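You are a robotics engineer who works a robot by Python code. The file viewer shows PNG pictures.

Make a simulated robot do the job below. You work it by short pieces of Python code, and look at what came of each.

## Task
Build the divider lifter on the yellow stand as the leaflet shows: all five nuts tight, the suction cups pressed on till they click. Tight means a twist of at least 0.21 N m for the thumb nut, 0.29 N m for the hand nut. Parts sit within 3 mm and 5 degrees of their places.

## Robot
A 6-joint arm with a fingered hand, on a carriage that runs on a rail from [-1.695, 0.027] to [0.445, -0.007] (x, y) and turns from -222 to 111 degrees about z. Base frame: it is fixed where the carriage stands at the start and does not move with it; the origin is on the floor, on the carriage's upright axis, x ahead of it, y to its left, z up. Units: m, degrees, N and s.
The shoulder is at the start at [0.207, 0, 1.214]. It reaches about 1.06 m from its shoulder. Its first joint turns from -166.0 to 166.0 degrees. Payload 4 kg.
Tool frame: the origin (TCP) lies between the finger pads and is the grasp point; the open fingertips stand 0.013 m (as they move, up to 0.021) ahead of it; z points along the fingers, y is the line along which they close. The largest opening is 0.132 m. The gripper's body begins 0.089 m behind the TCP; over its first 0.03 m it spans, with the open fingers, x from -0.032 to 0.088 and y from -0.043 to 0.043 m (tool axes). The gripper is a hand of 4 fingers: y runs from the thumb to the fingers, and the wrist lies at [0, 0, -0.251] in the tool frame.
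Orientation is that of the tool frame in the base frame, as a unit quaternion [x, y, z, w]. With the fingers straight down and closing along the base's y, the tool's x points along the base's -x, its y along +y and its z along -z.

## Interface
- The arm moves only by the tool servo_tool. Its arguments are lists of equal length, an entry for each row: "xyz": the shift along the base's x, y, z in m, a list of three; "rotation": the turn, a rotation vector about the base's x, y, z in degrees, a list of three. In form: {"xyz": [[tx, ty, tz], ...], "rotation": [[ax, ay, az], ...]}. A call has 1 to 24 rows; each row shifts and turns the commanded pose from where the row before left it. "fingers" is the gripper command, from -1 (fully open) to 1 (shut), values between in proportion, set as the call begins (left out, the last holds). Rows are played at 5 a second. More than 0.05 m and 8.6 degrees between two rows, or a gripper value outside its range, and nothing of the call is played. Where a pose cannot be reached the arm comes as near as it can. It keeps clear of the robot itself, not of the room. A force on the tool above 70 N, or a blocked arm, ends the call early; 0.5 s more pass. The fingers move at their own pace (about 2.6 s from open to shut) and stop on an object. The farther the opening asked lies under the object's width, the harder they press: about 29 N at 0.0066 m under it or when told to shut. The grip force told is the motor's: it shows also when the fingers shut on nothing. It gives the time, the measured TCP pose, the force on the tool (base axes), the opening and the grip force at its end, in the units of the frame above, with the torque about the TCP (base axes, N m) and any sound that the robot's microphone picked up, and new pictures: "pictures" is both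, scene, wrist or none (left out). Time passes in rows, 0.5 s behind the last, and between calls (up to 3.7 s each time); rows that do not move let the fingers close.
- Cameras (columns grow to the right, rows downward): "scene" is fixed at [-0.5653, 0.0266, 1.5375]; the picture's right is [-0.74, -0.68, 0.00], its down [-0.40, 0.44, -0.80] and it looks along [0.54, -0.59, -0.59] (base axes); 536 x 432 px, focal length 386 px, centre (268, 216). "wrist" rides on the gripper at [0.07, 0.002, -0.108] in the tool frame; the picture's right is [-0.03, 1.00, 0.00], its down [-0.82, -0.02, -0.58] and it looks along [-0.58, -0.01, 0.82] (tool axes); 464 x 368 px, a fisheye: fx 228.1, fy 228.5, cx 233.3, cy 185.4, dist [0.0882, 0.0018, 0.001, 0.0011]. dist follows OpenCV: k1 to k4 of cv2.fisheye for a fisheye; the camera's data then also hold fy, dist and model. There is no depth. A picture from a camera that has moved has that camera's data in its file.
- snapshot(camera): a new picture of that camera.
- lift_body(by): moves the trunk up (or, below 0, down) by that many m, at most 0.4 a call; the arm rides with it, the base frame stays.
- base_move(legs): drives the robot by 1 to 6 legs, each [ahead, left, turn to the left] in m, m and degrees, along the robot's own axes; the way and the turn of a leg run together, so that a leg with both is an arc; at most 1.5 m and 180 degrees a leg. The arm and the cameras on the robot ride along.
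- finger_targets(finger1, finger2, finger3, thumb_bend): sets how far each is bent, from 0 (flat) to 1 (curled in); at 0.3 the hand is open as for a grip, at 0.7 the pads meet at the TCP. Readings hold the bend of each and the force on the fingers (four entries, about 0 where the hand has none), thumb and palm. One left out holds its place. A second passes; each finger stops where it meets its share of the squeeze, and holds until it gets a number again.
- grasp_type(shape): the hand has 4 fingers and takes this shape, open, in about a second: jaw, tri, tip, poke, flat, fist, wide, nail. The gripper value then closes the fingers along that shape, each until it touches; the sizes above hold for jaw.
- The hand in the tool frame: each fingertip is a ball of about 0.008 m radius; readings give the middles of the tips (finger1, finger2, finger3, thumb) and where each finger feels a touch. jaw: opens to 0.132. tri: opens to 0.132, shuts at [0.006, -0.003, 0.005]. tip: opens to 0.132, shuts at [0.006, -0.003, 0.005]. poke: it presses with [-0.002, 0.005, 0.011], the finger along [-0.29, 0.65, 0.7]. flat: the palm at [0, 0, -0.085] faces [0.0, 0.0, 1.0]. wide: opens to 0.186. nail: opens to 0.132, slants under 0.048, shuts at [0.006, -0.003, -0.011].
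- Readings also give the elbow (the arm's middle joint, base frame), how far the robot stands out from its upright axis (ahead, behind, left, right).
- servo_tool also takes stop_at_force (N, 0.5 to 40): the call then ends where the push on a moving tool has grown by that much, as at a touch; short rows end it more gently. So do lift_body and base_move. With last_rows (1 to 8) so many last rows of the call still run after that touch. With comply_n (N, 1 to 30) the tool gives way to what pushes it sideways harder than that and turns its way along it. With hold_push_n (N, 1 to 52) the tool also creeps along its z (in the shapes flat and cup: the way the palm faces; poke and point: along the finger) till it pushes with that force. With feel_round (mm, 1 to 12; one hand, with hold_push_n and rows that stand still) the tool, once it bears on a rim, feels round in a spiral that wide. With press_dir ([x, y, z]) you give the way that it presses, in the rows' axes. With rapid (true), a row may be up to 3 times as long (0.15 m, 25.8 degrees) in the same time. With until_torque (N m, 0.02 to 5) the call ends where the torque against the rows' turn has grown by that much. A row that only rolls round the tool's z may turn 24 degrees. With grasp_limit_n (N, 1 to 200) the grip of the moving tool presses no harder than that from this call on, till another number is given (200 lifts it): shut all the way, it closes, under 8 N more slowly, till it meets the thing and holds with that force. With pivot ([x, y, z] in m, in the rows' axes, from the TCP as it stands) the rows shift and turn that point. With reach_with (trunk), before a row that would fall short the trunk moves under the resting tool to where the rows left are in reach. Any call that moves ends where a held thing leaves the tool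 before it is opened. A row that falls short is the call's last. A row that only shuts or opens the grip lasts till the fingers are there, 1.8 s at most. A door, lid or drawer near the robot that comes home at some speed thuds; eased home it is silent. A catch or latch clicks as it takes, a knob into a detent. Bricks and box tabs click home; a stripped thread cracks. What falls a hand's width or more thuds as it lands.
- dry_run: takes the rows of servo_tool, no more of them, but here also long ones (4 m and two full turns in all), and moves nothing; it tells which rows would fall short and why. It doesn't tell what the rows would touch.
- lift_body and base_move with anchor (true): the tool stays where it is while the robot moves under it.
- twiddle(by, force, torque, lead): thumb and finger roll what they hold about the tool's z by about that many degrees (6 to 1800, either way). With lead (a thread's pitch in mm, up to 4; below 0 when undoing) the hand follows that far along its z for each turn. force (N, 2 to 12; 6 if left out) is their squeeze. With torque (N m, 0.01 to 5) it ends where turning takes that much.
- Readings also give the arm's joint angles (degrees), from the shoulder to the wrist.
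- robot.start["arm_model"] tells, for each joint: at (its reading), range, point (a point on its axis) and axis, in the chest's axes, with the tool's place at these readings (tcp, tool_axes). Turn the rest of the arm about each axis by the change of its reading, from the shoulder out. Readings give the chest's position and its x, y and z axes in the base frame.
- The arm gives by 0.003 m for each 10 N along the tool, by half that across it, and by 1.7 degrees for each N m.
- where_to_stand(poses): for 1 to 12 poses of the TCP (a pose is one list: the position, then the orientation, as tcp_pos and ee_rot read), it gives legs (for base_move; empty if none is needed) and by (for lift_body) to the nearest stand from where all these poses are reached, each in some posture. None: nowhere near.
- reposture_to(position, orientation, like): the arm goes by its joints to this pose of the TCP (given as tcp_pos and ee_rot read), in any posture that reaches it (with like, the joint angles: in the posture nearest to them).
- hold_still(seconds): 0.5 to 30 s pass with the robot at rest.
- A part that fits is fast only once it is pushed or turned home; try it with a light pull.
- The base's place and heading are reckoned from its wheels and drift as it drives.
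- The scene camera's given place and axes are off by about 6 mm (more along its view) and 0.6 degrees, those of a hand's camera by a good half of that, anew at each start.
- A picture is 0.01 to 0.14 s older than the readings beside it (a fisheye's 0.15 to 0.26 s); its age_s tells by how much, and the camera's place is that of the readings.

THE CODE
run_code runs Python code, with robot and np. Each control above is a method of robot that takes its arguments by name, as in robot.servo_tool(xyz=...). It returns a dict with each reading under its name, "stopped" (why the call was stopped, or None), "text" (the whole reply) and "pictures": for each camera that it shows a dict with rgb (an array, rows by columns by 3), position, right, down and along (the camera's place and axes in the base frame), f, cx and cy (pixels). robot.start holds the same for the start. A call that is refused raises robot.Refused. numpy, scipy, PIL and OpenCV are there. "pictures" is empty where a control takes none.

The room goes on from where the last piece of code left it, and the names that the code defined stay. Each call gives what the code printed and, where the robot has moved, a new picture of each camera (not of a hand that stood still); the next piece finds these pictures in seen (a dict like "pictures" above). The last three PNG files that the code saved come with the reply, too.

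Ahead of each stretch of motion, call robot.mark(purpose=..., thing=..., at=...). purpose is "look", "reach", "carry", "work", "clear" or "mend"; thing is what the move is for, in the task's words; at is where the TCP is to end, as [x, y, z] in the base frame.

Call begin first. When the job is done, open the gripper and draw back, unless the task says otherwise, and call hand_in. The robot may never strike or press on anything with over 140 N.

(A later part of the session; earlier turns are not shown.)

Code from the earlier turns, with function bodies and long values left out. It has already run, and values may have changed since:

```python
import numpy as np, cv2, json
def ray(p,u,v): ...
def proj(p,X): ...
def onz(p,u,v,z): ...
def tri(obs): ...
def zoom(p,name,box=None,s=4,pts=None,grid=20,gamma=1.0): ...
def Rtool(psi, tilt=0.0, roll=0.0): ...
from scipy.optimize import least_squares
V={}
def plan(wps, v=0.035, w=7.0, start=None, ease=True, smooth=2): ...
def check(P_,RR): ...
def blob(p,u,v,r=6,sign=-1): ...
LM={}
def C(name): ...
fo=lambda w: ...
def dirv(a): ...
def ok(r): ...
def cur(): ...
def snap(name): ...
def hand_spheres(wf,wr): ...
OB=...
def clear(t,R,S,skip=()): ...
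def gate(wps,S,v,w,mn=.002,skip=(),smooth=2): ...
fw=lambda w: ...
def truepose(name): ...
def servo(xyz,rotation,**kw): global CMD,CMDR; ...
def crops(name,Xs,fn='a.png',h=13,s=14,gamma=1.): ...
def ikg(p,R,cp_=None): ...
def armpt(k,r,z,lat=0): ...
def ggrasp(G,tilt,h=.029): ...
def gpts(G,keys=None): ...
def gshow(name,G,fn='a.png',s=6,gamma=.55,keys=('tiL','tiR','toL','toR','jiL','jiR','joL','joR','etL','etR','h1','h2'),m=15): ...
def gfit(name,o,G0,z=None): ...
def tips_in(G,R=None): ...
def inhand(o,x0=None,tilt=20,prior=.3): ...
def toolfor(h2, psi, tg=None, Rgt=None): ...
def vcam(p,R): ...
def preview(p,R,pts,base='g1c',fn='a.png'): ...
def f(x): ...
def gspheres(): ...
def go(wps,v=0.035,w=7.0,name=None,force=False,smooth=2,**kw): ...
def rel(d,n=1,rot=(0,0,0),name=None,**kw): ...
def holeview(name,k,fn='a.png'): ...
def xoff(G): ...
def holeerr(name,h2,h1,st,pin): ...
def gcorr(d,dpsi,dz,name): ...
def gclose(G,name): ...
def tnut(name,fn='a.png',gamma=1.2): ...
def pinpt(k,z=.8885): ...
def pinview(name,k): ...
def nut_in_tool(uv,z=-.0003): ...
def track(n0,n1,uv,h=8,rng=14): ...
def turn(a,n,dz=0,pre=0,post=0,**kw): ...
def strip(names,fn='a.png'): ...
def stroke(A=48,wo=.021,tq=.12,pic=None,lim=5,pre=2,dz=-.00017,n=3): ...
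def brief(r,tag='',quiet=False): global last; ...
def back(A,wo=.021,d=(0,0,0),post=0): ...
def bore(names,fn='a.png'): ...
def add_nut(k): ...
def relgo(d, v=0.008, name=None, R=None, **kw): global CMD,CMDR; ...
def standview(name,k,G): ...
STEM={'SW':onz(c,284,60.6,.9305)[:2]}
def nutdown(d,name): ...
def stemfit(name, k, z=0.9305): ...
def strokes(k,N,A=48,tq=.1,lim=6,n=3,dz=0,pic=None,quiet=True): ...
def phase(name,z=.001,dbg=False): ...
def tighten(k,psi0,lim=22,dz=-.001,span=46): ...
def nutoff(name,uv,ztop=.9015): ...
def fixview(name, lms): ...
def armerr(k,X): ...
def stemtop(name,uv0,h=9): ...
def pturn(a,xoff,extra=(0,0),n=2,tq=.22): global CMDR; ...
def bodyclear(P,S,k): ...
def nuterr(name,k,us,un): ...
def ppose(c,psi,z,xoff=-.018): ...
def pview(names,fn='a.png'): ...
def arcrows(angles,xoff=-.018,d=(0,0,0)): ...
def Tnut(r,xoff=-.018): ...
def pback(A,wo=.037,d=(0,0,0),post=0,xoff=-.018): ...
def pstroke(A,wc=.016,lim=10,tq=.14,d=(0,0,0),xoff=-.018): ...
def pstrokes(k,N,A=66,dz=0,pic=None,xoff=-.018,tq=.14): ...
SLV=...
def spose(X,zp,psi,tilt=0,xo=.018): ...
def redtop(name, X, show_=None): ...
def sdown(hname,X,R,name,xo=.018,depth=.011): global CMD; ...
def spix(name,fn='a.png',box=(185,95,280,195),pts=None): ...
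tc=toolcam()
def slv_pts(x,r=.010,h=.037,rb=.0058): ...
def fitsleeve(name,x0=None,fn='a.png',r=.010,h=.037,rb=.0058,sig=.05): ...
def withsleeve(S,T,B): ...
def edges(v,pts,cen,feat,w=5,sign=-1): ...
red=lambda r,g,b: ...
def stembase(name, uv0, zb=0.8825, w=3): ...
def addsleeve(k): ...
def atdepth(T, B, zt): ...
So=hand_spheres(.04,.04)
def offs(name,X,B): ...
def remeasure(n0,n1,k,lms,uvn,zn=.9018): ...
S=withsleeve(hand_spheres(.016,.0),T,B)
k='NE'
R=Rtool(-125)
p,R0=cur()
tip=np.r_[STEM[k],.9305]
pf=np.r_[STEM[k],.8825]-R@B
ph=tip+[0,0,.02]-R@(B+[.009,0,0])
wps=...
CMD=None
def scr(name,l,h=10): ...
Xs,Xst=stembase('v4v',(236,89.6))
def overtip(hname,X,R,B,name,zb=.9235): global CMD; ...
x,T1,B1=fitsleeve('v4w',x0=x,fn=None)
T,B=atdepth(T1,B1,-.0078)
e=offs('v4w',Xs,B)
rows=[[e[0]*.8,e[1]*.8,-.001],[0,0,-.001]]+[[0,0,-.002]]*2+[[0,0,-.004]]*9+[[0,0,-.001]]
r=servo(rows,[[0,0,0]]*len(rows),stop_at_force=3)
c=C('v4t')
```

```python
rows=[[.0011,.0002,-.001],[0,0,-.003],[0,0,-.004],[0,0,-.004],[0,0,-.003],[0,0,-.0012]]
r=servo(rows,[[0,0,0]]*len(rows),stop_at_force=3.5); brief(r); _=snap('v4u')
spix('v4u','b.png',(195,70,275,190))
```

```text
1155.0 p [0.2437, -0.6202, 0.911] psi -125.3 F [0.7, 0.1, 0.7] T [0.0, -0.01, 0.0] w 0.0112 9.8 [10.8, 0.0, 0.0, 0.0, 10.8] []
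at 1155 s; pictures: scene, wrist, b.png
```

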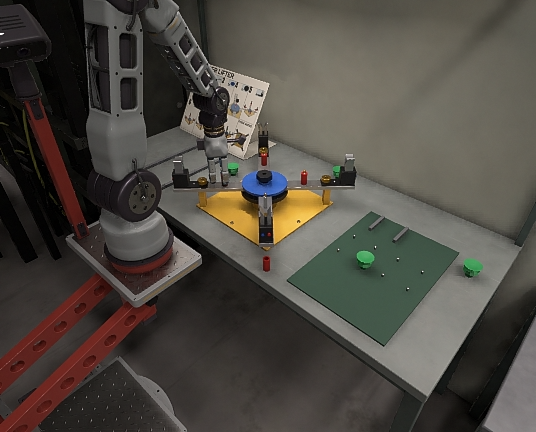

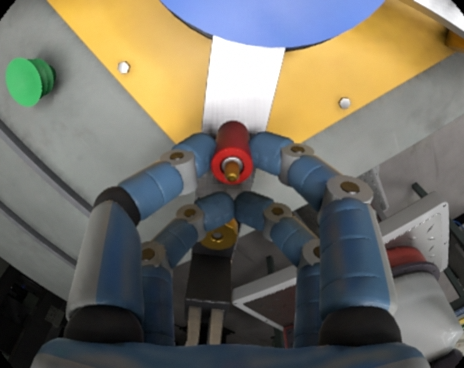

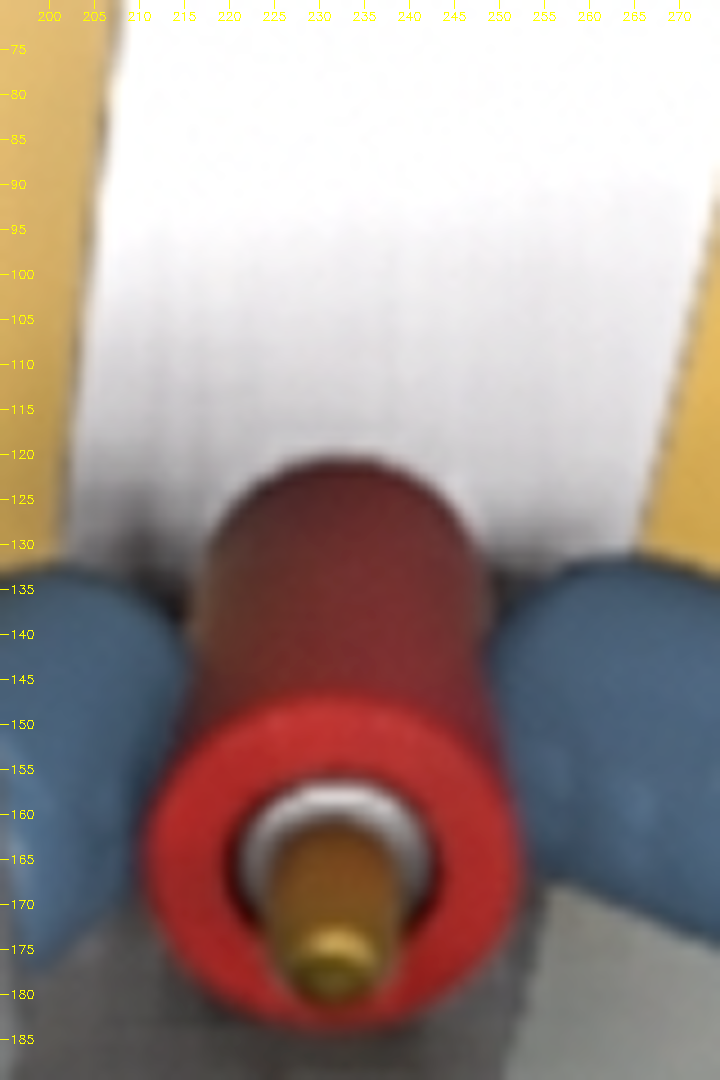

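```python
fixview('v4u',{l:scr('v4u',l) for l in('scrE','scrN')})
c=C('v4u')
zoom(V['v4u'],'c.png',(170,210,260,340),7,pts=np.array([proj(c,armpt('NE',r_,z,l)) for r_ in (.238,) for l in(-.018,0,.018) for z in (.9315,)]+[proj(c,armpt('NE',.1945,.9018,0))]),grid=5,gamma=.6)
addsleeve('NE')
print(SLV['sl3'])
for n in ('v4h','v4g','v4c'): print(n,proj(C(n),SLV['sl3']))
crops('v4h',[SLV['sl3']],'a.png',h=25,s=10)
X3=SLV['sl3'].copy(); S=hand_spheres(.04,.04)
for psi in (-225,-215,-205):
  for tilt in (10,15,20):
    pg,Rg=spose(X3,.826,psi,tilt,-.018); q,err=ikg(pg,Rg); print(psi,tilt,np.round(pg,4),clear(pg,Rg,S,('sl3',))[:3],np.round(q),round(err,4))
```

```text
fix mm [ 0.5 -0.1 -0.7] deg [-0.04 -0.07  0.01] {'scrE': [123.0, 67.2], 'scrN': [344.7, 102.8]}
[-0.061  -0.5095  0.8375]
v4h [ 30.7275 158.7755]
v4g [  1.2401 184.1676]
v4c [  4.4659 185.2907]
[[30.7, 158.8]]
-225 10 [-0.0741 -0.4964  0.8273] [(np.float64(0.007), 'fitNW'), (np.float64(0.0103), 'table'), (np.float64(0.0106), 'gNWb')] [ 62.  22.   0. 141.  26.  22. 139.] 0.0
-225 15 [-0.0741 -0.4964  0.8257] [(np.float64(0.0072), 'table'), (np.float64(0.0148), 'fitNW'), (np.float64(0.0191), 'gNWb')] [ 66.  23.   0. 140.  34.  26. 128.] 0.0
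-225 20 [-0.074  -0.4965  0.8241] [(np.float64(0.0042), 'table'), (np.float64(0.0227), 'fitNW'), (np.float64(0.0258), 'barNW')] [ 69.  25.   0. 139.  39.  30. 121.] 0.0
-215 10 [-0.0762 -0.4989  0.8273] [(np.float64(0.005), 'fitNW'), (np.float64(0.007), 'gNWb'), (np.float64(0.0103), 'table')] [ 62.  22.   0. 140.  22.  24. 133.] 0.0
-215 15 [-0.0762 -0.4989  0.8257] [(np.float64(0.0072), 'table'), (np.float64(0.0124), 'fitNW'), (np.float64(0.0156), 'gNWb')] [ 65.  24.   0. 138.  28.  28. 125.] 0.0
-215 20 [-0.0761 -0.4989  0.8241] [(np.float64(0.0042), 'table'), (np.float64(0.0202), 'fitNW'), (np.float64(0.0225), 'barNW')] [ 68.  26.   0. 136.  32.  33. 119.] 0.0
-205 10 [-0.0778 -0.5017  0.8273] [(np.float64(0.0026), 'fitNW'), (np.float64(0.0033), 'gNWb'), (np.float64(0.0103), 'table')] [ 61.  23.   0. 138.  19.  26. 128.] 0.0
-205 15 [-0.0778 -0.5017  0.8257] [(np.float64(0.0072), 'table'), (np.float64(0.0096), 'fitNW'), (np.float64(0.0119), 'gNWb')] [ 64.  25.   0. 136.  24.  31. 121.] 0.0
-205 20 [-0.0777 -0.5017  0.8241] [(np.float64(0.0042), 'table'), (np.float64(0.0173), 'fitNW'), (np.float64(0.0197), 'barNW')] [ 66.  27.   0. 134.  27.  35. 116.] 0.0
at 1155 s; pictures: c.png, a.png
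```

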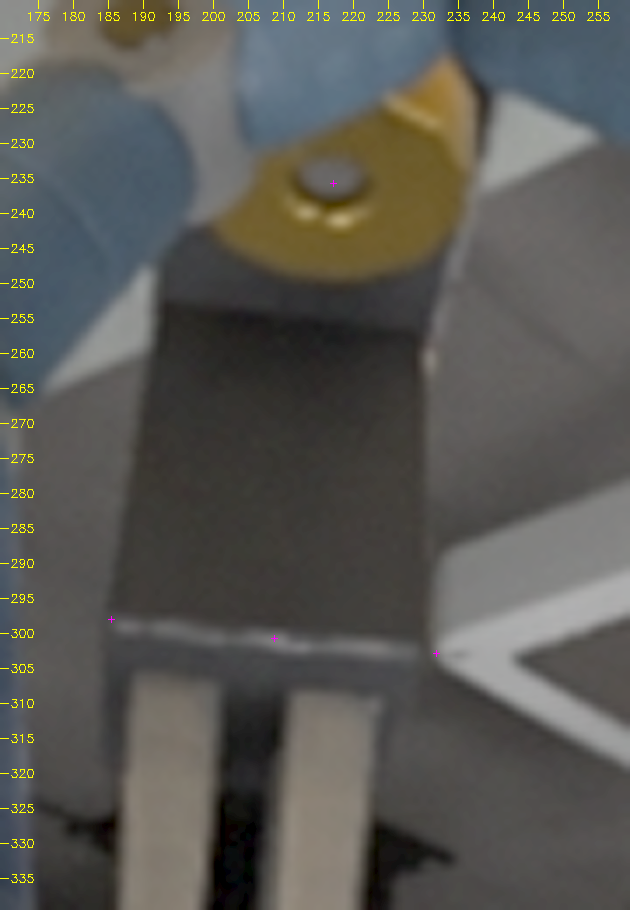

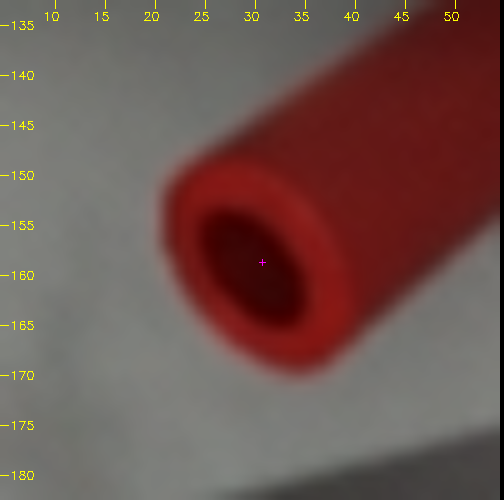

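```python
p,R0=cur()
pg,Rg=spose(X3,.826,-215,15,-.018)
hov=pg-.034*Rg[:,2]+.003*Rg[:,0]
wps=[(p+[0,0,.03],R0),(p+[-.015,.005,.065],Rtool(-128)),(np.r_[.10,-.585,1.015],Rtool(-152,3)),(np.r_[-.03,-.52,1.025],Rtool(-185,9)),(np.r_[-.105,-.475,.985],Rtool(-207,14)),(pg-.09*Rg[:,2]+.008*Rg[:,0],Rg),(hov,Rg)]
gate(wps,S,.03,7,mn=.004)
xyz,rot,P_,RR=plan(wps,.03,7); print(check(P_,RR))
print(robot.dry_run(xyz=xyz.tolist()[:24],rotation=rot.tolist()[:24])['text'][:400],len(xyz))
```

```text
clearance 0.008 slvNE row 0 of 21
([], array([ 66.3,  19.9,   0. , 136.3,  23.7,  33.8, 128.8]))
every row is in reach
fingertips at the last pose, as now bent (base frame): [[-0.09, -0.471, 0.848], [-0.068, -0.498, 0.86], [-0.074, -0.508, 0.86], [-0.108, -0.494, 0.847]] 21
at 1155 s; pictures: scene, wrist
```

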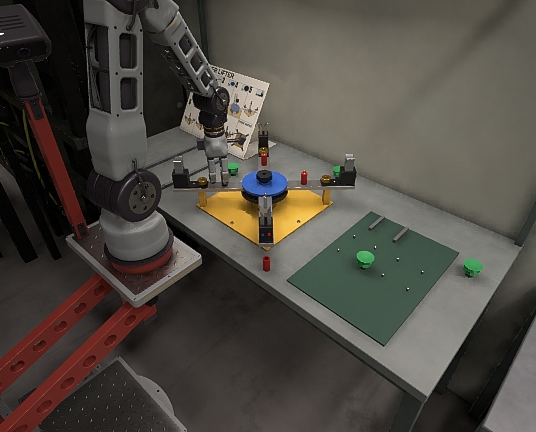

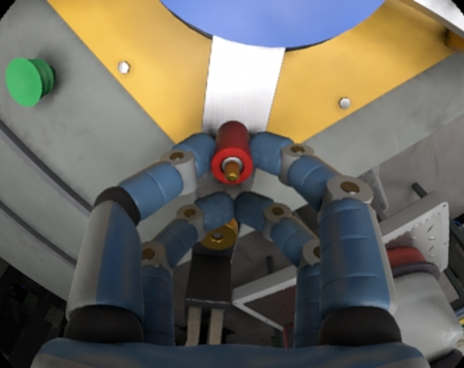

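```python
print([clear(t,R_.as_matrix(),S)[0] for t,R_ in zip(P_,RR)])
robot.mark(purpose='clear',thing='red sleeve',at=[round(float(v),4) for v in wps[1][0]])
r=turn(0,1,fingers=fo(.04)); brief(r)
robot.mark(purpose='reach',thing='red sleeve',at=[round(float(v),4) for v in pg])
CMD=None
r=ok(go(wps,v=.03,w=7,name='v3h'))
zoom(V['v3h'],'b.png',(180,130,290,250),7,pts=proj(C('v3h'),X3),grid=5)
X3b=redtop('v3h',X3.copy(),'a.png')
```

```text
[(np.float64(0.0092), 'slvNE'), (np.float64(0.008), 'slvNE'), (np.float64(0.0129), 'stemNE'), (np.float64(0.0264), 'stemNE'), (np.float64(0.0426), 'stemNE'), (np.float64(0.058), 'stemNE'), (np.float64(0.08), 'stemNE'), (np.float64(0.0844), 'stemNW'), (np.float64(0.0763), 'stemNW'), (np.float64(0.0606), 'gNWj'), (np.float64(0.0416), 'gNWj'), (np.float64(0.0339), 'gNWj'), (np.float64(0.0296), 'gNWj'), (np.float64(0.0237), 'gNWj'), (np.float64(0.0209), 'gNWj'), (np.float64(0.0198), 'gNWj'), (np.float64(0.0331), 'gNWj'), (np.float64(0.034), 'gNWb'), (np.float64(0.026), 'fitNW'), (np.float64(0.0216), 'fitNW'), (np.float64(0.0175), 'barNW'), (np.float64(0.0148), 'barNW')]
 1156.5 p [0.2436, -0.6202, 0.9107] psi -125.3 F [0.4, -0.2, 0.5] T [-0.02, 0.0, -0.01] w 0.0394 0.2 [0.0, 0.1, 0.0, 0.1, 0.0] []
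1161.2 [-0.0828, -0.4911, 0.8567] [0.1, 0.4, 0.6] [-0.03, 0.02, 0.0] 0.04 0.1 psi 145.10 z [ 0.211 -0.141] q [66.1, 19.7, 0.0, 136.8, 23.2, 33.4, 129.2] m-cmd [ 2.1  0.7 -0.7]
   | mean force: [0.11, 0.13, -0.76]
   err mm [ 3.   1.  -1.1]
top [-0.0584 -0.5115  0.8375] bore r 0.0055 sd 0.0003 uv [230.3 193.2]
at 1161 s; pictures: scene, wrist, b.png, a.png
```

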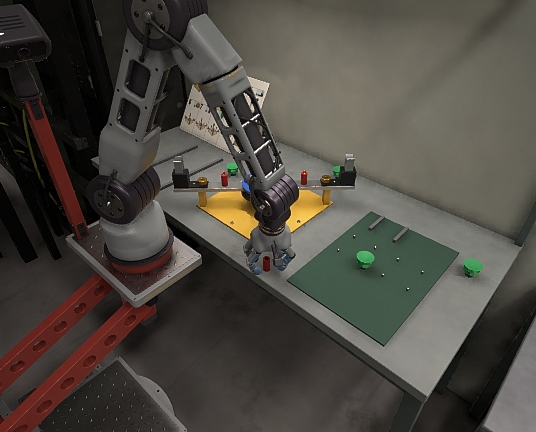

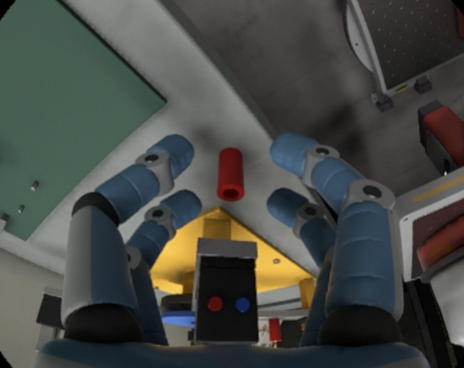

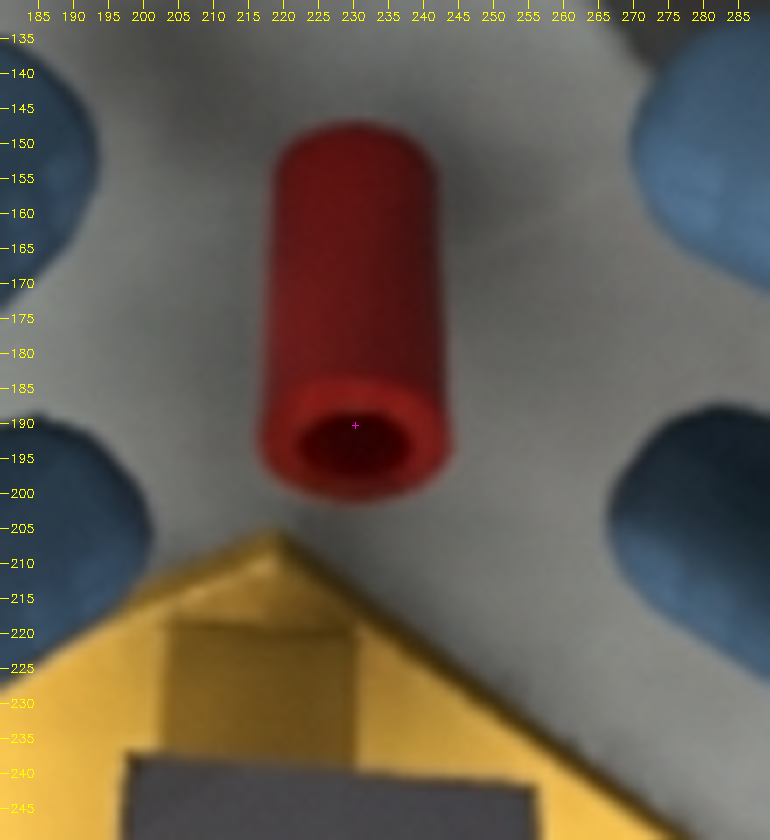

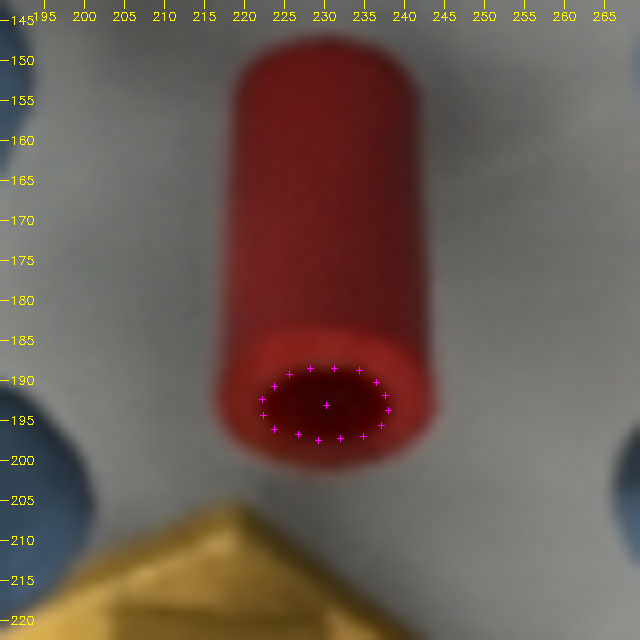

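```python
Xt=tri([(C('v4h'),29.8,159.3),(C('v3h'),230.3,193.0)]) if False else None
def tri2(obs):
    A=np.zeros((3,3));b=np.zeros(3)
    for n,uv in obs:
        o,d=ray(C(n),*uv); M=np.eye(3)-np.outer(d,d); A+=M; b+=M@o
    return np.linalg.solve(A,b)
print(tri2([('v4h',(29.8,159.3)),('v3h',(230.3,193.0))]),onz(C('v4h'),29.8,159.3,.8375),onz(C('v3h'),230.3,147,.8005)-.01*dirv(145))
Xg=.5*(X3+X3b)
tp,_=truepose('v3h'); pg,Rg=spose(Xg,.826,-215,15,-.018); d=pg-tp; print(d,clear(pg,Rg,S,('sl3',))[:3])
p,_=cur(); CMD=p+.5*(CMD-p)
r=ok(go([(p+d,Rg)],v=.008,name='v3g'))
X3c=redtop('v3g',Xg.copy(),'a.png')
tp,Rt=truepose('v3g'); print('sleeve - pinch',np.round((Rt.T@(X3c-[0,0,.0115]-tp)-[-.018,0,.0045])*1e3,1),np.round((Rt.T@(Xg-[0,0,.0115]-tp)-[-.018,0,.0045])*1e3,1))
```

```text
[-0.0609 -0.5098  0.8391] [-0.0596 -0.5094  0.8375] [-0.0596 -0.5102  0.8005]
[ 0.008  -0.0085 -0.0315] [(np.float64(0.0072), 'table'), (np.float64(0.0109), 'fitNW'), (np.float64(0.014), 'gNWb')]
1162.9 [-0.0771, -0.4997, 0.8262] [-0.4, -0.9, 0.7] [-0.01, 0.0, -0.01] 0.04 0.0 psi 145.13 z [ 0.215 -0.149] q [64.6, 24.2, 0.0, 137.6, 28.4, 28.7, 125.1] m-cmd [-1.8  0.1  0.8]
   | mean force: [-0.02, -0.02, 0.33]
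   err mm [-2.3 -0.1  1. ]
top [-0.059  -0.511   0.8375] bore r 0.0055 sd 0.0004 uv [236.6 221.5]
sleeve - pinch [-1.5  1.7  1.4] [-0.7  1.7  1.1]
at 1163 s; pictures: scene, wrist, a.png
```

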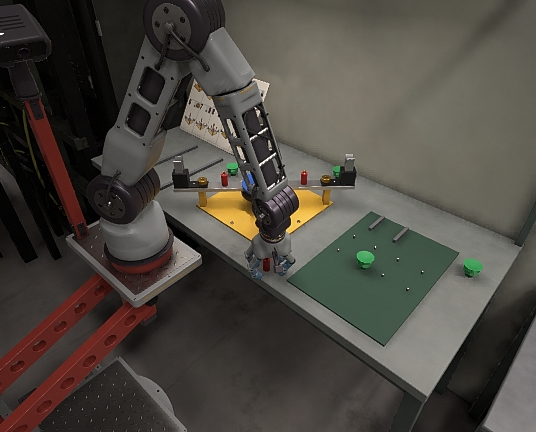

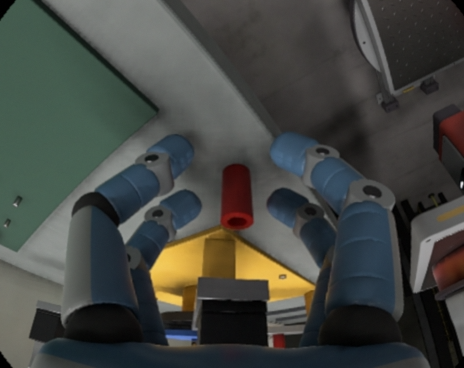

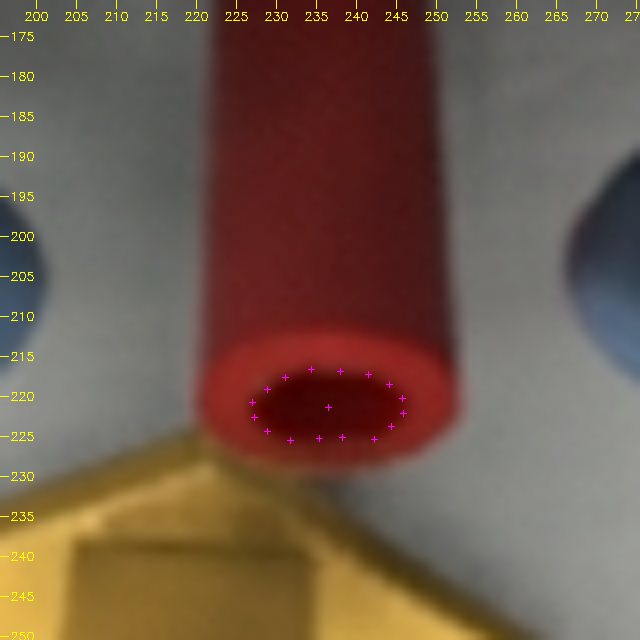

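```python
d=Rg@[-.0007,.0017,0]; d[2]=0
r=servo([d.tolist()],[[0,0,0]],fingers=fo(.034),grasp_limit_n=10); brief(r); print(r['bend'])
r=robot.finger_targets(finger2=.72,finger3=.72); brief(r); print(r['bend'],r['fingertips'],r['touch']); print(r['text'][:300])
_=snap('v3c'); zoom(V['v3c'],'a.png',(180,130,290,250),7,grid=5,gamma=.8)
```

```text
1163.6 p [-0.0769, -0.5007, 0.8272] psi 145.1 F [-0.1, -0.7, 0.0] T [0.03, -0.01, -0.03] w 0.0344 0.1 [0.1, 0.1, 0.0, 0.0, 0.1] []
[0.6, 0.6, 0.6, 0.59]
 1164.8 p [-0.0769, -0.5007, 0.8275] psi 145.1 F [-0.4, 0.7, 1.3] T [-0.01, 0.01, -0.01] w 0.0355 1.4 [0.1, 1.6, 1.7, 0.0, 0.0] []
[0.6, 0.65, 0.65, 0.59] [[0.0178, 0.0249, 0.0043], [-0.019, 0.0156, 0.0057], [-0.0184, -0.0162, 0.0062], [0.0183, -0.0253, 0.0049]] [None, [-0.019, 0.0085, 0.006], [-0.0179, -0.0089, 0.0056], None]
clock: 1164.8
tcp_pos: [-0.0769, -0.5007, 0.8275]
ee_rot: [0.297, 0.946, -0.039, 0.126]
wrist_force: [-0.4, 0.7, 1.3]
mean force: [-0.25, -0.19, -0.04]
torque: [-0.01, 0.01, -0.01]
width: 0.0355
grip_force: 1.4
shape: fingers
bend: [0.6, 0.65, 0.65, 0.59]
finger forces: [0.1, 1.6, 1.7, 0.0, 0.0, 0.0
at 1165 s; pictures: scene, wrist, a.png
```

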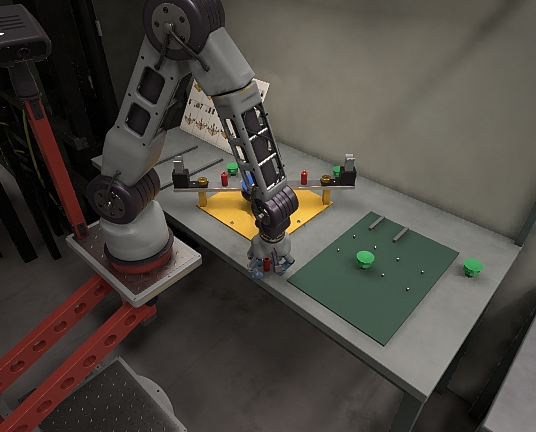

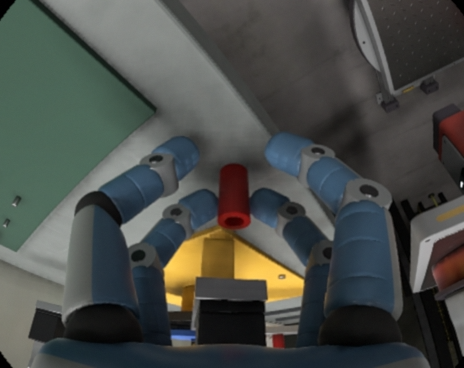

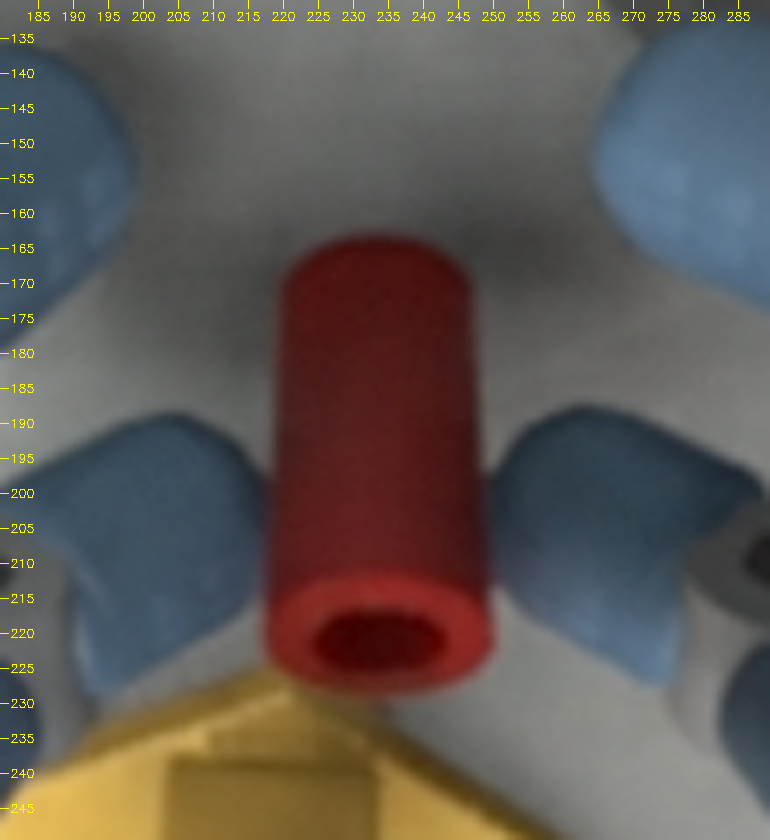

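```python
print(r['text'])
s_=robot.snapshot(camera='wrist'); print({k:v for k,v in s_.items() if k!='pictures'})
```

```text
clock: 1164.8
tcp_pos: [-0.0769, -0.5007, 0.8275]
ee_rot: [0.297, 0.946, -0.039, 0.126]
wrist_force: [-0.4, 0.7, 1.3]
mean force: [-0.25, -0.19, -0.04]
torque: [-0.01, 0.01, -0.01]
width: 0.0355
grip_force: 1.4
shape: fingers
bend: [0.6, 0.65, 0.65, 0.59]
finger forces: [0.1, 1.6, 1.7, 0.0, 0.0, 0.0]
fingertips: [[0.0178, 0.0249, 0.0043], [-0.019, 0.0156, 0.0057], [-0.0184, -0.0162, 0.0062], [0.0183, -0.0253, 0.0049]]
touch: [-, [-0.019, 0.0085, 0.006], [-0.0179, -0.0089, 0.0056], -]
joint angles: [64.6, 24.1, 0.0, 137.7, 28.4, 28.7, 124.9]
elbow: [0.0075, -0.3956, 1.4168]
trunk travel left (down, up): [-0.359, 0.269]
robot x, y, heading: [0.1897, -0.0019, -89.2]
stands out: [0.549, 0.3, 0.487, 2.12]
chest position: [0.1977, -0.3004, 1.0434]
chest axes: [[0.0159, -0.9999, 0.0], [0.9999, 0.0159, 0.0], [0.0, 0.0, 1.0]]
{'stopped': None, 'text': 'taken', 'taken': ''}
at 1165 s; pictures: none, as the robot has not moved
```

```python
r=servo([[0,0,0]],[[0,0,0]],grasp_limit_n=36); brief(r)
if min(r['finger forces'][1:3])<4:
    r=robot.finger_targets(finger2=.72,finger3=.72); brief(r)
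print(r['bend'],r['fingertips'],r['touch'])
_=snap('v3d'); zoom(V['v3d'],'a.png',(180,130,290,250),7,grid=5,gamma=.8)
```

```text
1165.0 p [-0.077, -0.5007, 0.8276] psi 145.1 F [0.5, 0.3, 2.1] T [-0.01, 0.01, 0.0] w 0.0355 1.9 [0.0, 1.8, 1.7, 0.0, 0.0] []
 1165.9 p [-0.077, -0.5012, 0.8275] psi 145.1 F [0.0, -0.7, 2.0] T [-0.01, -0.04, -0.01] w 0.0355 7.3 [0.0, 7.0, 6.9, 0.1, 0.1] []
[0.6, 0.65, 0.65, 0.59] [[0.0178, 0.0249, 0.0043], [-0.0175, 0.0152, 0.0055], [-0.0176, -0.015, 0.0057], [0.0183, -0.0253, 0.0049]] [None, [-0.0189, 0.0087, 0.0065], [-0.0177, -0.0078, 0.0057], None]
at 1166 s; pictures: scene, wrist, a.png
```

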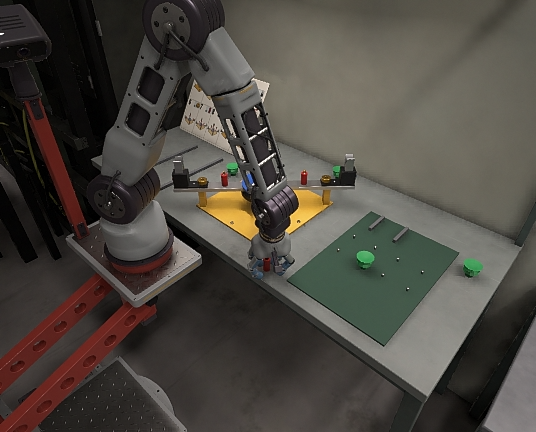

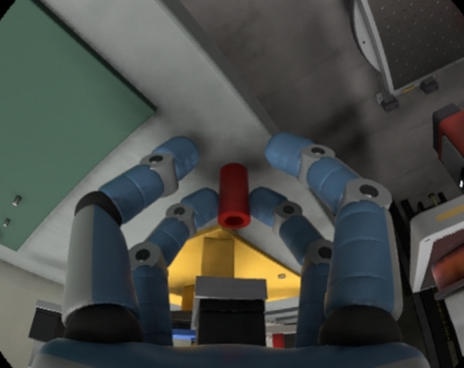

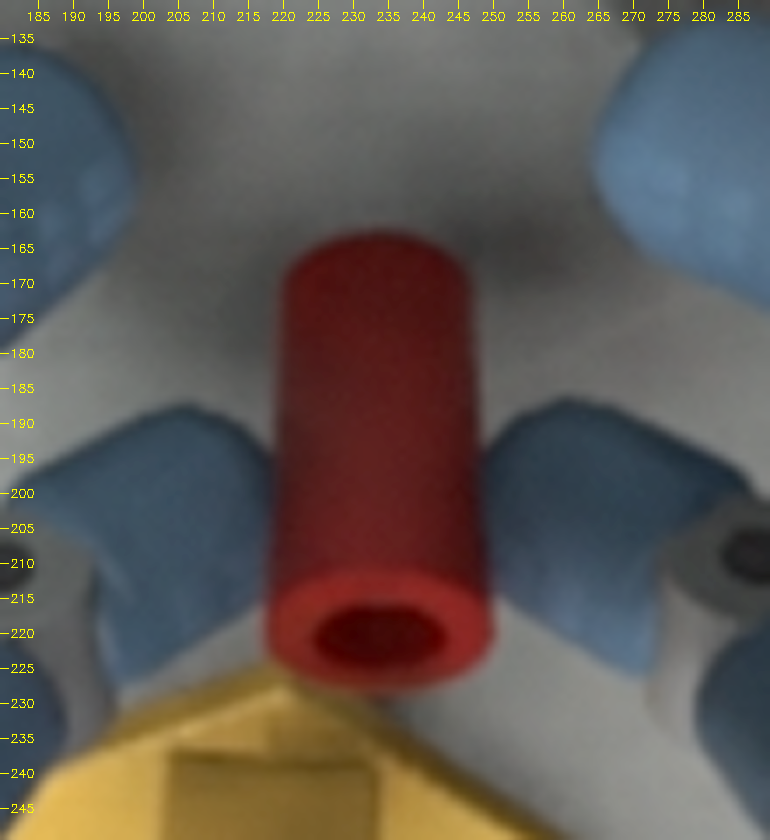

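```python
def fitsleeve2(name,x0,fn='a.png',r=.010,h=.037,rb=.0058,pin=(-.0183,.006)):
    v=V[name]; x=np.array(x0,float)
    for w in (4,2.5,2):
        T,B,ring=slv_pts(x)
        e1=edges(v,proj(tc,ring(T,rb,np.arange(0,360,20))),proj(tc,T),lambda r,g,b:r,w=min(w,2.5),sign=1)
        e2=edges(v,proj(tc,ring(T,r,np.arange(100,261,16))),proj(tc,T),red,w=w,sign=-1)
        e3=edges(v,proj(tc,ring(B,r,np.arange(-66,67,12))),proj(tc,B),red,w=w,sign=-1)
        def dist(e,c,r_):
            Q=proj(tc,ring_(c,r_,np.arange(0,360,2.))); cq=proj(tc,c); out=[]
            for u in e:
                j=np.linalg.norm(Q-u,axis=1).argmin(); t=Q[(j+1)%len(Q)]-Q[j-1]; n=np.array([t[1],-t[0]])/np.linalg.norm(t); n*=np.sign(n@(Q[j]-cq)); out.append((u-Q[j])@n/.35)
            return np.array(out)
        def f(y):
            nonlocal ring_
            T,B,ring_=slv_pts(y)
            return np.r_[dist(e1,T,y[5]),dist(e2,T,r),dist(e3,B,r),(T[0]+(pin[1]-T[2])*y[3]-pin[0])/.0001,y[4]/.05]
        ring_=None
        s=least_squares(f,np.r_[x[:5],rb],x_scale=[.001]*3+[.03]*2+[.001],loss='soft_l1',diff_step=None); x=s.x[:5]; rb=s.x[5]
    T,B,ring=slv_pts(x)
    print(name,'top',np.round(T*1e3,1),'bottom',np.round(B*1e3,1),'tilt %.1f'%np.degrees(np.arctan(x[3])),'bore %.1f'%(rb*2e3),'rms %.2f'%np.sqrt(np.mean(s.fun**2)))
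    if fn: zoom(v,fn,(195,150,270,240),9,pts=np.vstack([e1,e2,e3]),grid=5,gamma=.9)
    return x,T,B
tp,Rt=truepose('v3d'); print(np.round(Rt.T@(Xg-tp)*1e3,1),np.round(Rt.T@(Xg-[0,0,.037]-tp)*1e3,1))
x,T,B=fitsleeve2('v3d',[-.021,0,-.004,.268,0])
OB.pop('sl3',None)
Sh=hand_spheres(.036,.016); S=withsleeve(Sh,T,B)
k='NW'
for psi in (-180,-165,-150,-135,-120):
    R=Rtool(psi,15); pf=np.r_[STEM[k],.8825]-R@B; print(psi,clear(pf,R,Sh,('stem'+k,))[:4],np.round(ikg(pf,R)[0]))
```

```text
[-20.3   1.1  -5.1] [-10.5   1.   30.6]
v3d top [-21.8   0.   -5.1] bottom [-10.6  -0.   30.2] tilt 17.6 bore 11.5 rms 0.77
-180 [(np.float64(0.0009), 'tnNW'), (np.float64(0.0044), 'studNW'), (np.float64(0.0104), 'barNW'), (np.float64(0.0112), 'gNWb')] [ 35.  16.   0. 130.  18.  44. 132.]
-165 [(np.float64(0.004), 'tnNW'), (np.float64(0.0094), 'studNW'), (np.float64(0.0104), 'barNW'), (np.float64(0.0131), 'gNWb')] [ 33.  17.   0. 127.  14.  47. 123.]
-150 [(np.float64(0.0117), 'barNW'), (np.float64(0.0134), 'tnNW'), (np.float64(0.0183), 'gNWb'), (np.float64(0.0216), 'studNW')] [ 30.  19.   0. 125.  10.  50. 113.]
-135 [(np.float64(0.0146), 'disc'), (np.float64(0.0153), 'barNW'), (np.float64(0.0212), 'tnNW'), (np.float64(0.0273), 'studNW')] [ 28.  20.   0. 124.   6.  51. 104.]
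-120 [(np.float64(0.0072), 'disc'), (np.float64(0.0114), 'barNW'), (np.float64(0.0239), 'tnNW'), (np.float64(0.0276), 'hub')] [ 25.  20.   0. 123.   2.  52.  94.]
at 1166 s; pictures: a.png
```

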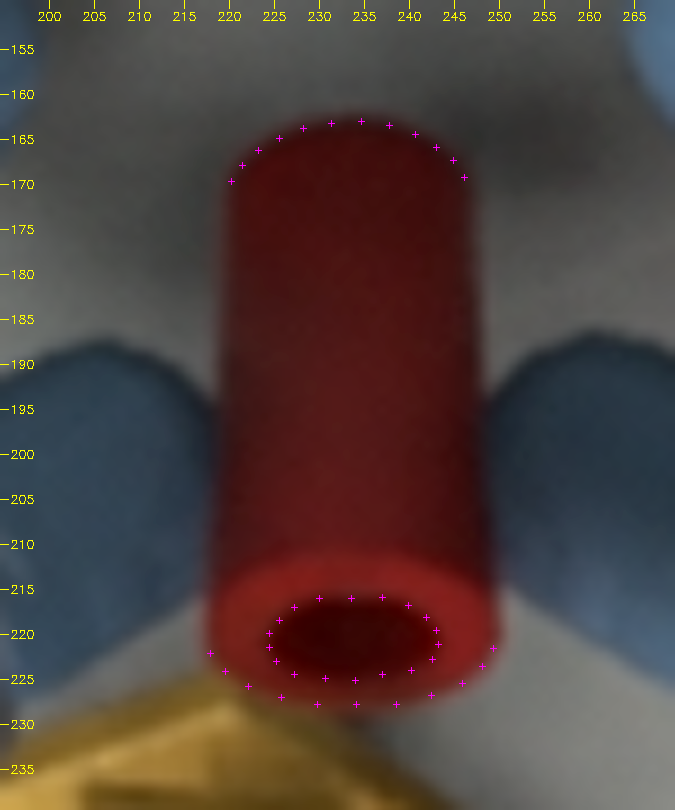

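```python
R=Rtool(-140,15.5); p,R0=cur(); tip=np.r_[STEM[k],.9305]; pf=np.r_[STEM[k],.8825]-R@B
ph=tip+[0,0,.02]-R@B-.017*dirv(-140)
out=dirv(145)
wps=[(p+[0,0,.018]+.007*out,R0),(p+[0,0,.05]+.028*out,R0),(p+[0,0,.15]+.042*out,Rtool(-208,15)),(np.r_[-.085,-.51,1.025],Rtool(-190,15)),(np.r_[-.02,-.575,1.03],Rtool(-162,15)),(ph+[-.02,.015,.025],Rtool(-143,15.5)),(ph,R)]
gate(wps,S,.026,6.5,mn=.004,skip=('table',))
xyz,rot,P_,RR=plan(wps,.026,6.5); print([(float(a),b) for a,b in [clear(t,R_.as_matrix(),S,('table',))[0] for t,R_ in zip(P_,RR)]])
robot.mark(purpose='carry',thing='red sleeve to its stem',at=[round(float(v),4) for v in pf])
CMD=None
r=ok(go(wps,v=.026,w=6.5,name='v3v'))
x,T1,B1=fitsleeve2('v3v',x,fn=None)
zoom(V['v3v'],'a.png',None,2,pts=np.array([proj(C('v3v'),X) for X in [tip,np.r_[STEM[k],.8825]]+[LM[k_] for k_ in('scrN','scrW','scrS','scrE','hole')]]))
spix('v3v','b.png',(195,115,275,235),pts=np.array([proj(C('v3v'),X) for X in [tip,np.r_[STEM[k],.8825]]]))
```

```text
clearance 0.0144 barNW row 0 of 19
[(0.0129, 'fitNW'), (0.0144, 'barNW'), (0.0151, 'barNW'), (0.0227, 'fitNW'), (0.024, 'fitNW'), (0.0287, 'fitNW'), (0.0346, 'fitNW'), (0.0403, 'gNWb'), (0.0339, 'gNWj'), (0.0236, 'gNWj'), (0.0183, 'gNWj'), (0.0195, 'gNWj'), (0.0212, 'gNWj'), (0.0273, 'gNWj'), (0.0313, 'gNWj'), (0.0334, 'gNWj'), (0.0406, 'gNWj'), (0.0443, 'stemNW'), (0.0301, 'stemNW'), (0.02, 'stemNW')]
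1170.2 [0.0597, -0.6297, 0.9756] [-0.5, 0.3, 0.6] [0.0, 0.01, -0.03] 0.0355 6.7 psi -140.21 z [0.207 0.168] q [28.1, 11.0, 0.0, 123.5, 7.1, 60.0, 108.6] m-cmd [ 2.2  2.8 -0.8]
   | mean force: [-0.29, 0.05, -0.4]
   | touch: [-, [-0.0192, 0.0094, 0.0067], [-0.0186, -0.0089, 0.0068], -]
   err mm [ 3.1  4.  -1.1]
v3v top [-21.4  -0.   -5.1] bottom [-11.1   0.1  30.4] tilt 16.2 bore 11.3 rms 1.64
at 1170 s; pictures: scene, wrist, a.png, b.png
```

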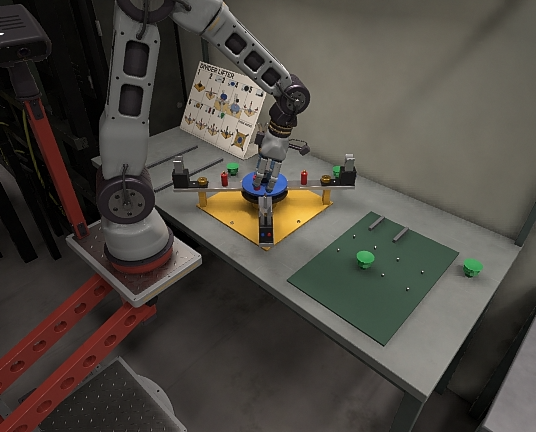

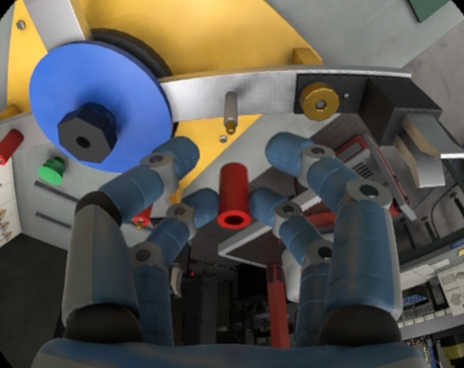

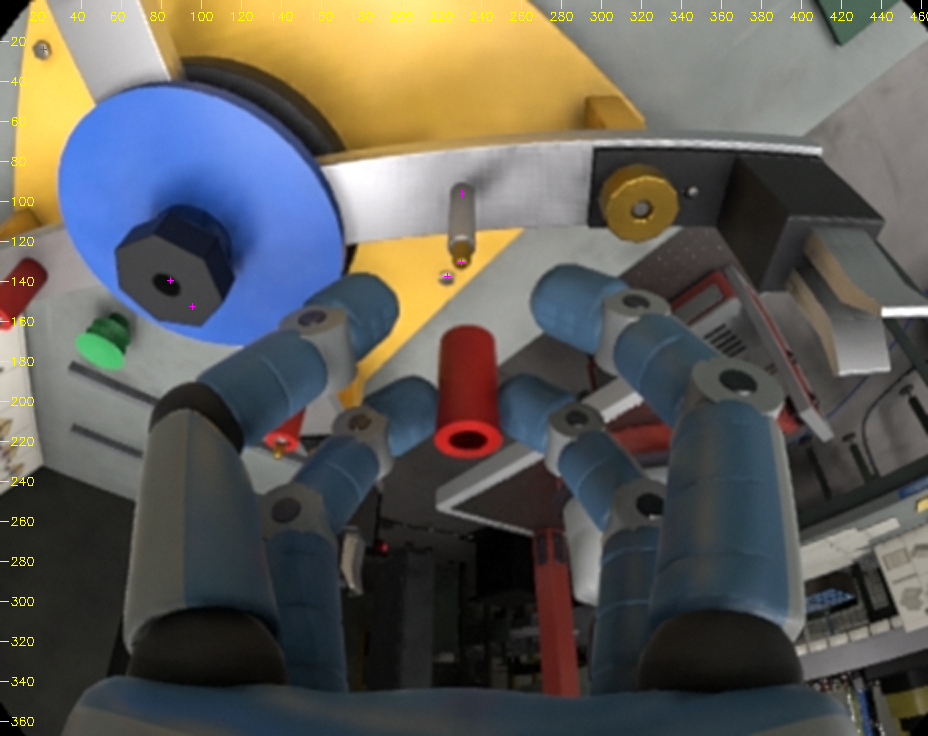

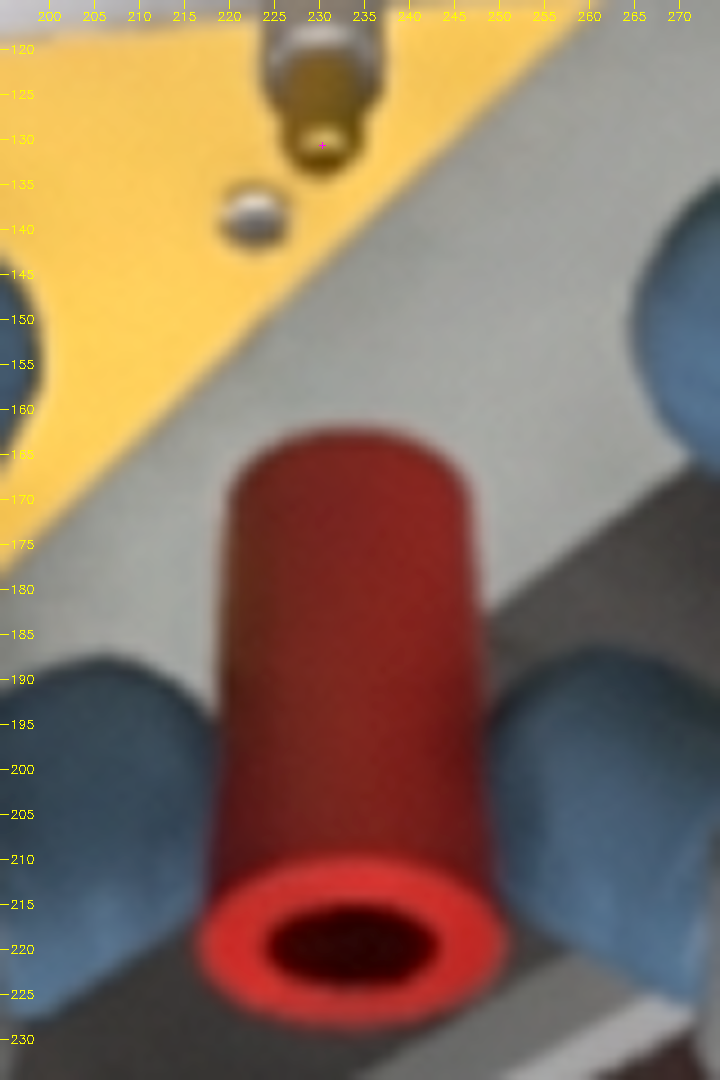

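```python
fixview('v3v',{'scrN':(222.8,138.7),'scrS':scr('v3v','scrS',8)})
c=C('v3v'); Xs,Xst=stembase('v3v',(230.3,91)); armerr('NW',Xs); armerr('NW',onz(c,230.2,130.7,.9305)); armerr('NW',onz(c,319.8,104,.9018))
B=np.array([-.0109,0,.0303]); T=np.array([-.0214,0,-.0051])
Xs=.5*(Xs+np.r_[onz(c,230.2,130.7,.9305)[:2],.8825])
r=overtip('v3v',Xs,R,B,'v3w',zb=.925)
x,T1,B1=fitsleeve2('v3w',x,fn=None)
e=offs('v3w',Xs,B)
spix('v3w','b.png',(195,115,275,235))
```

```text
fix mm [-0.2  0.1 -0.7] deg [0.03 0.09 0.03] {'scrN': [222.8, 138.7], 'scrS': [20.3, 24.8]}
v3v stem foot [ 0.0568 -0.6328  0.8825] r 0.0053 in tool mm [28.6 -1.3 88.2]
NW r 0.1249 angle off 0.24 deg = 0.5 mm
NW r 0.1247 angle off 0.34 deg = 0.7 mm
NW r 0.1945 angle off -0.01 deg = -0.0 mm
d [-0.0165 -0.0158 -0.0238]
1172.8 [0.0423, -0.6471, 0.9497] [-0.5, 0.3, -0.1] [-0.01, 0.02, -0.02] 0.0355 7.0 psi -140.30 z [0.212 0.167] q [29.1, 15.9, 0.0, 121.1, 7.1, 57.5, 107.5] m-cmd [-0.4 -0.9 -2.3]
   | mean force: [-0.33, 0.06, -0.7]
   | touch: [-, [-0.0189, 0.009, 0.0071], [-0.018, -0.0096, 0.0061], -]
   err mm [-0.9 -1.6 -2.1]
v3w top [-21.5  -0.   -5. ] bottom [-11.    0.2  30.4] tilt 16.5 bore 11.3 rms 1.61
v3w stem foot [ 0.0571 -0.6328  0.8825] r 0.0051 in tool mm [-1.7  1.4 71.4]
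stem - sleeve bottom, world mm [  0.8   2.4 -42.1] tool [-2.1  1.3  0.6]
at 1173 s; pictures: scene, wrist, b.png
```

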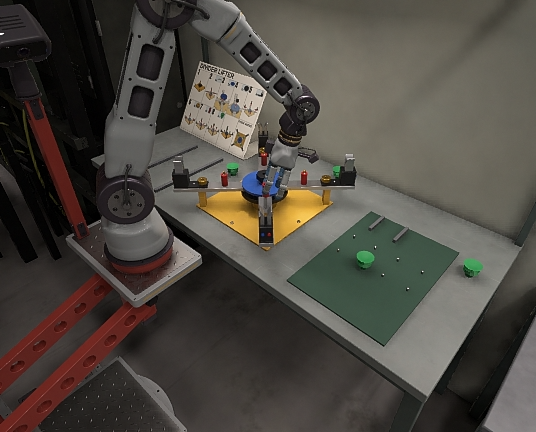

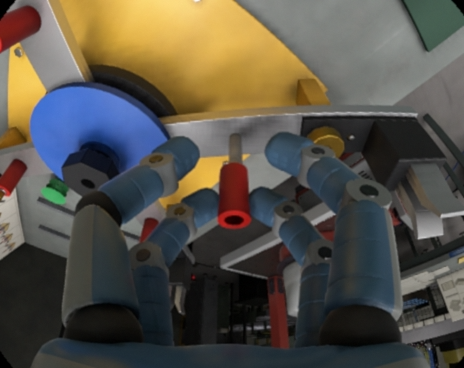

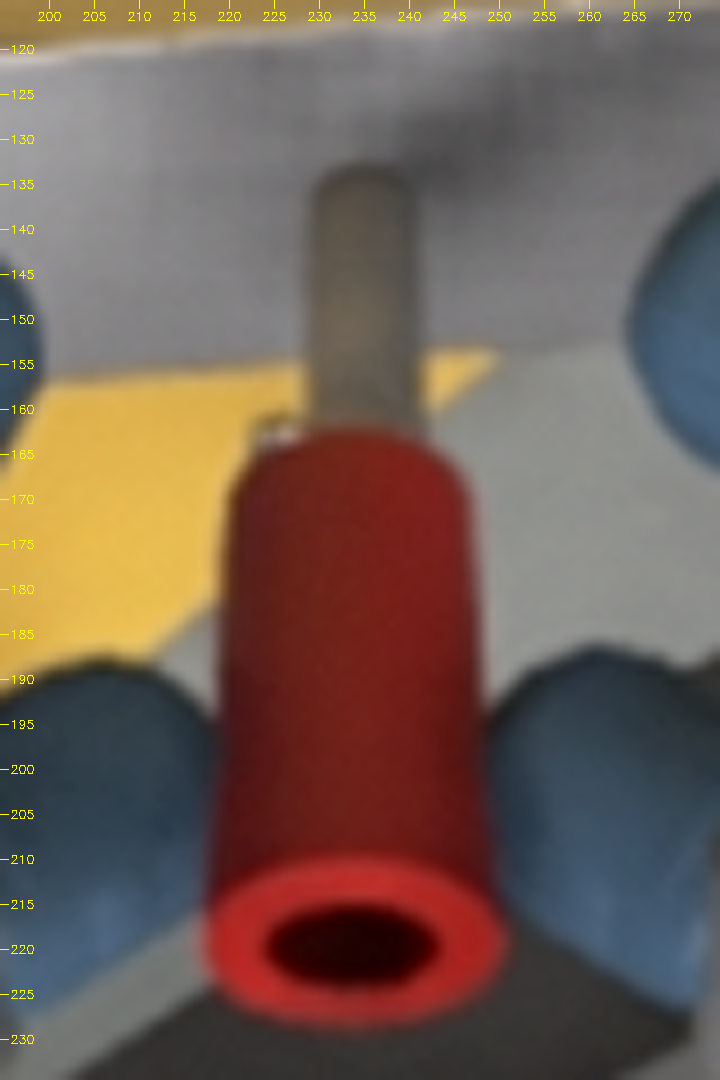

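```python
d=-.0018*dirv(-140)+.0012*R[:,1]; print(d)
rows=[[d[0]*.5,d[1]*.5,0],[d[0]*.5,d[1]*.5,0],[0,0,-.001]]+[[0,0,-.002]]*2+[[0,0,-.004]]*9+[[0,0,-.0012]]
r=servo(rows,[[0,0,0]]*len(rows),stop_at_force=3.2); brief(r); _=snap('v3t')
spix('v3t','b.png',(195,115,275,235))
```

```text
[0.0006 0.0021 0.    ]
 1176.0 p [0.0441, -0.6454, 0.9103] psi -140.3 F [-0.5, -0.2, 2.3] T [0.01, 0.07, 0.03] w 0.0355 6.9 [0.0, 6.9, 6.9, 0.0, 0.1] []
at 1176 s; pictures: scene, wrist, b.png
```

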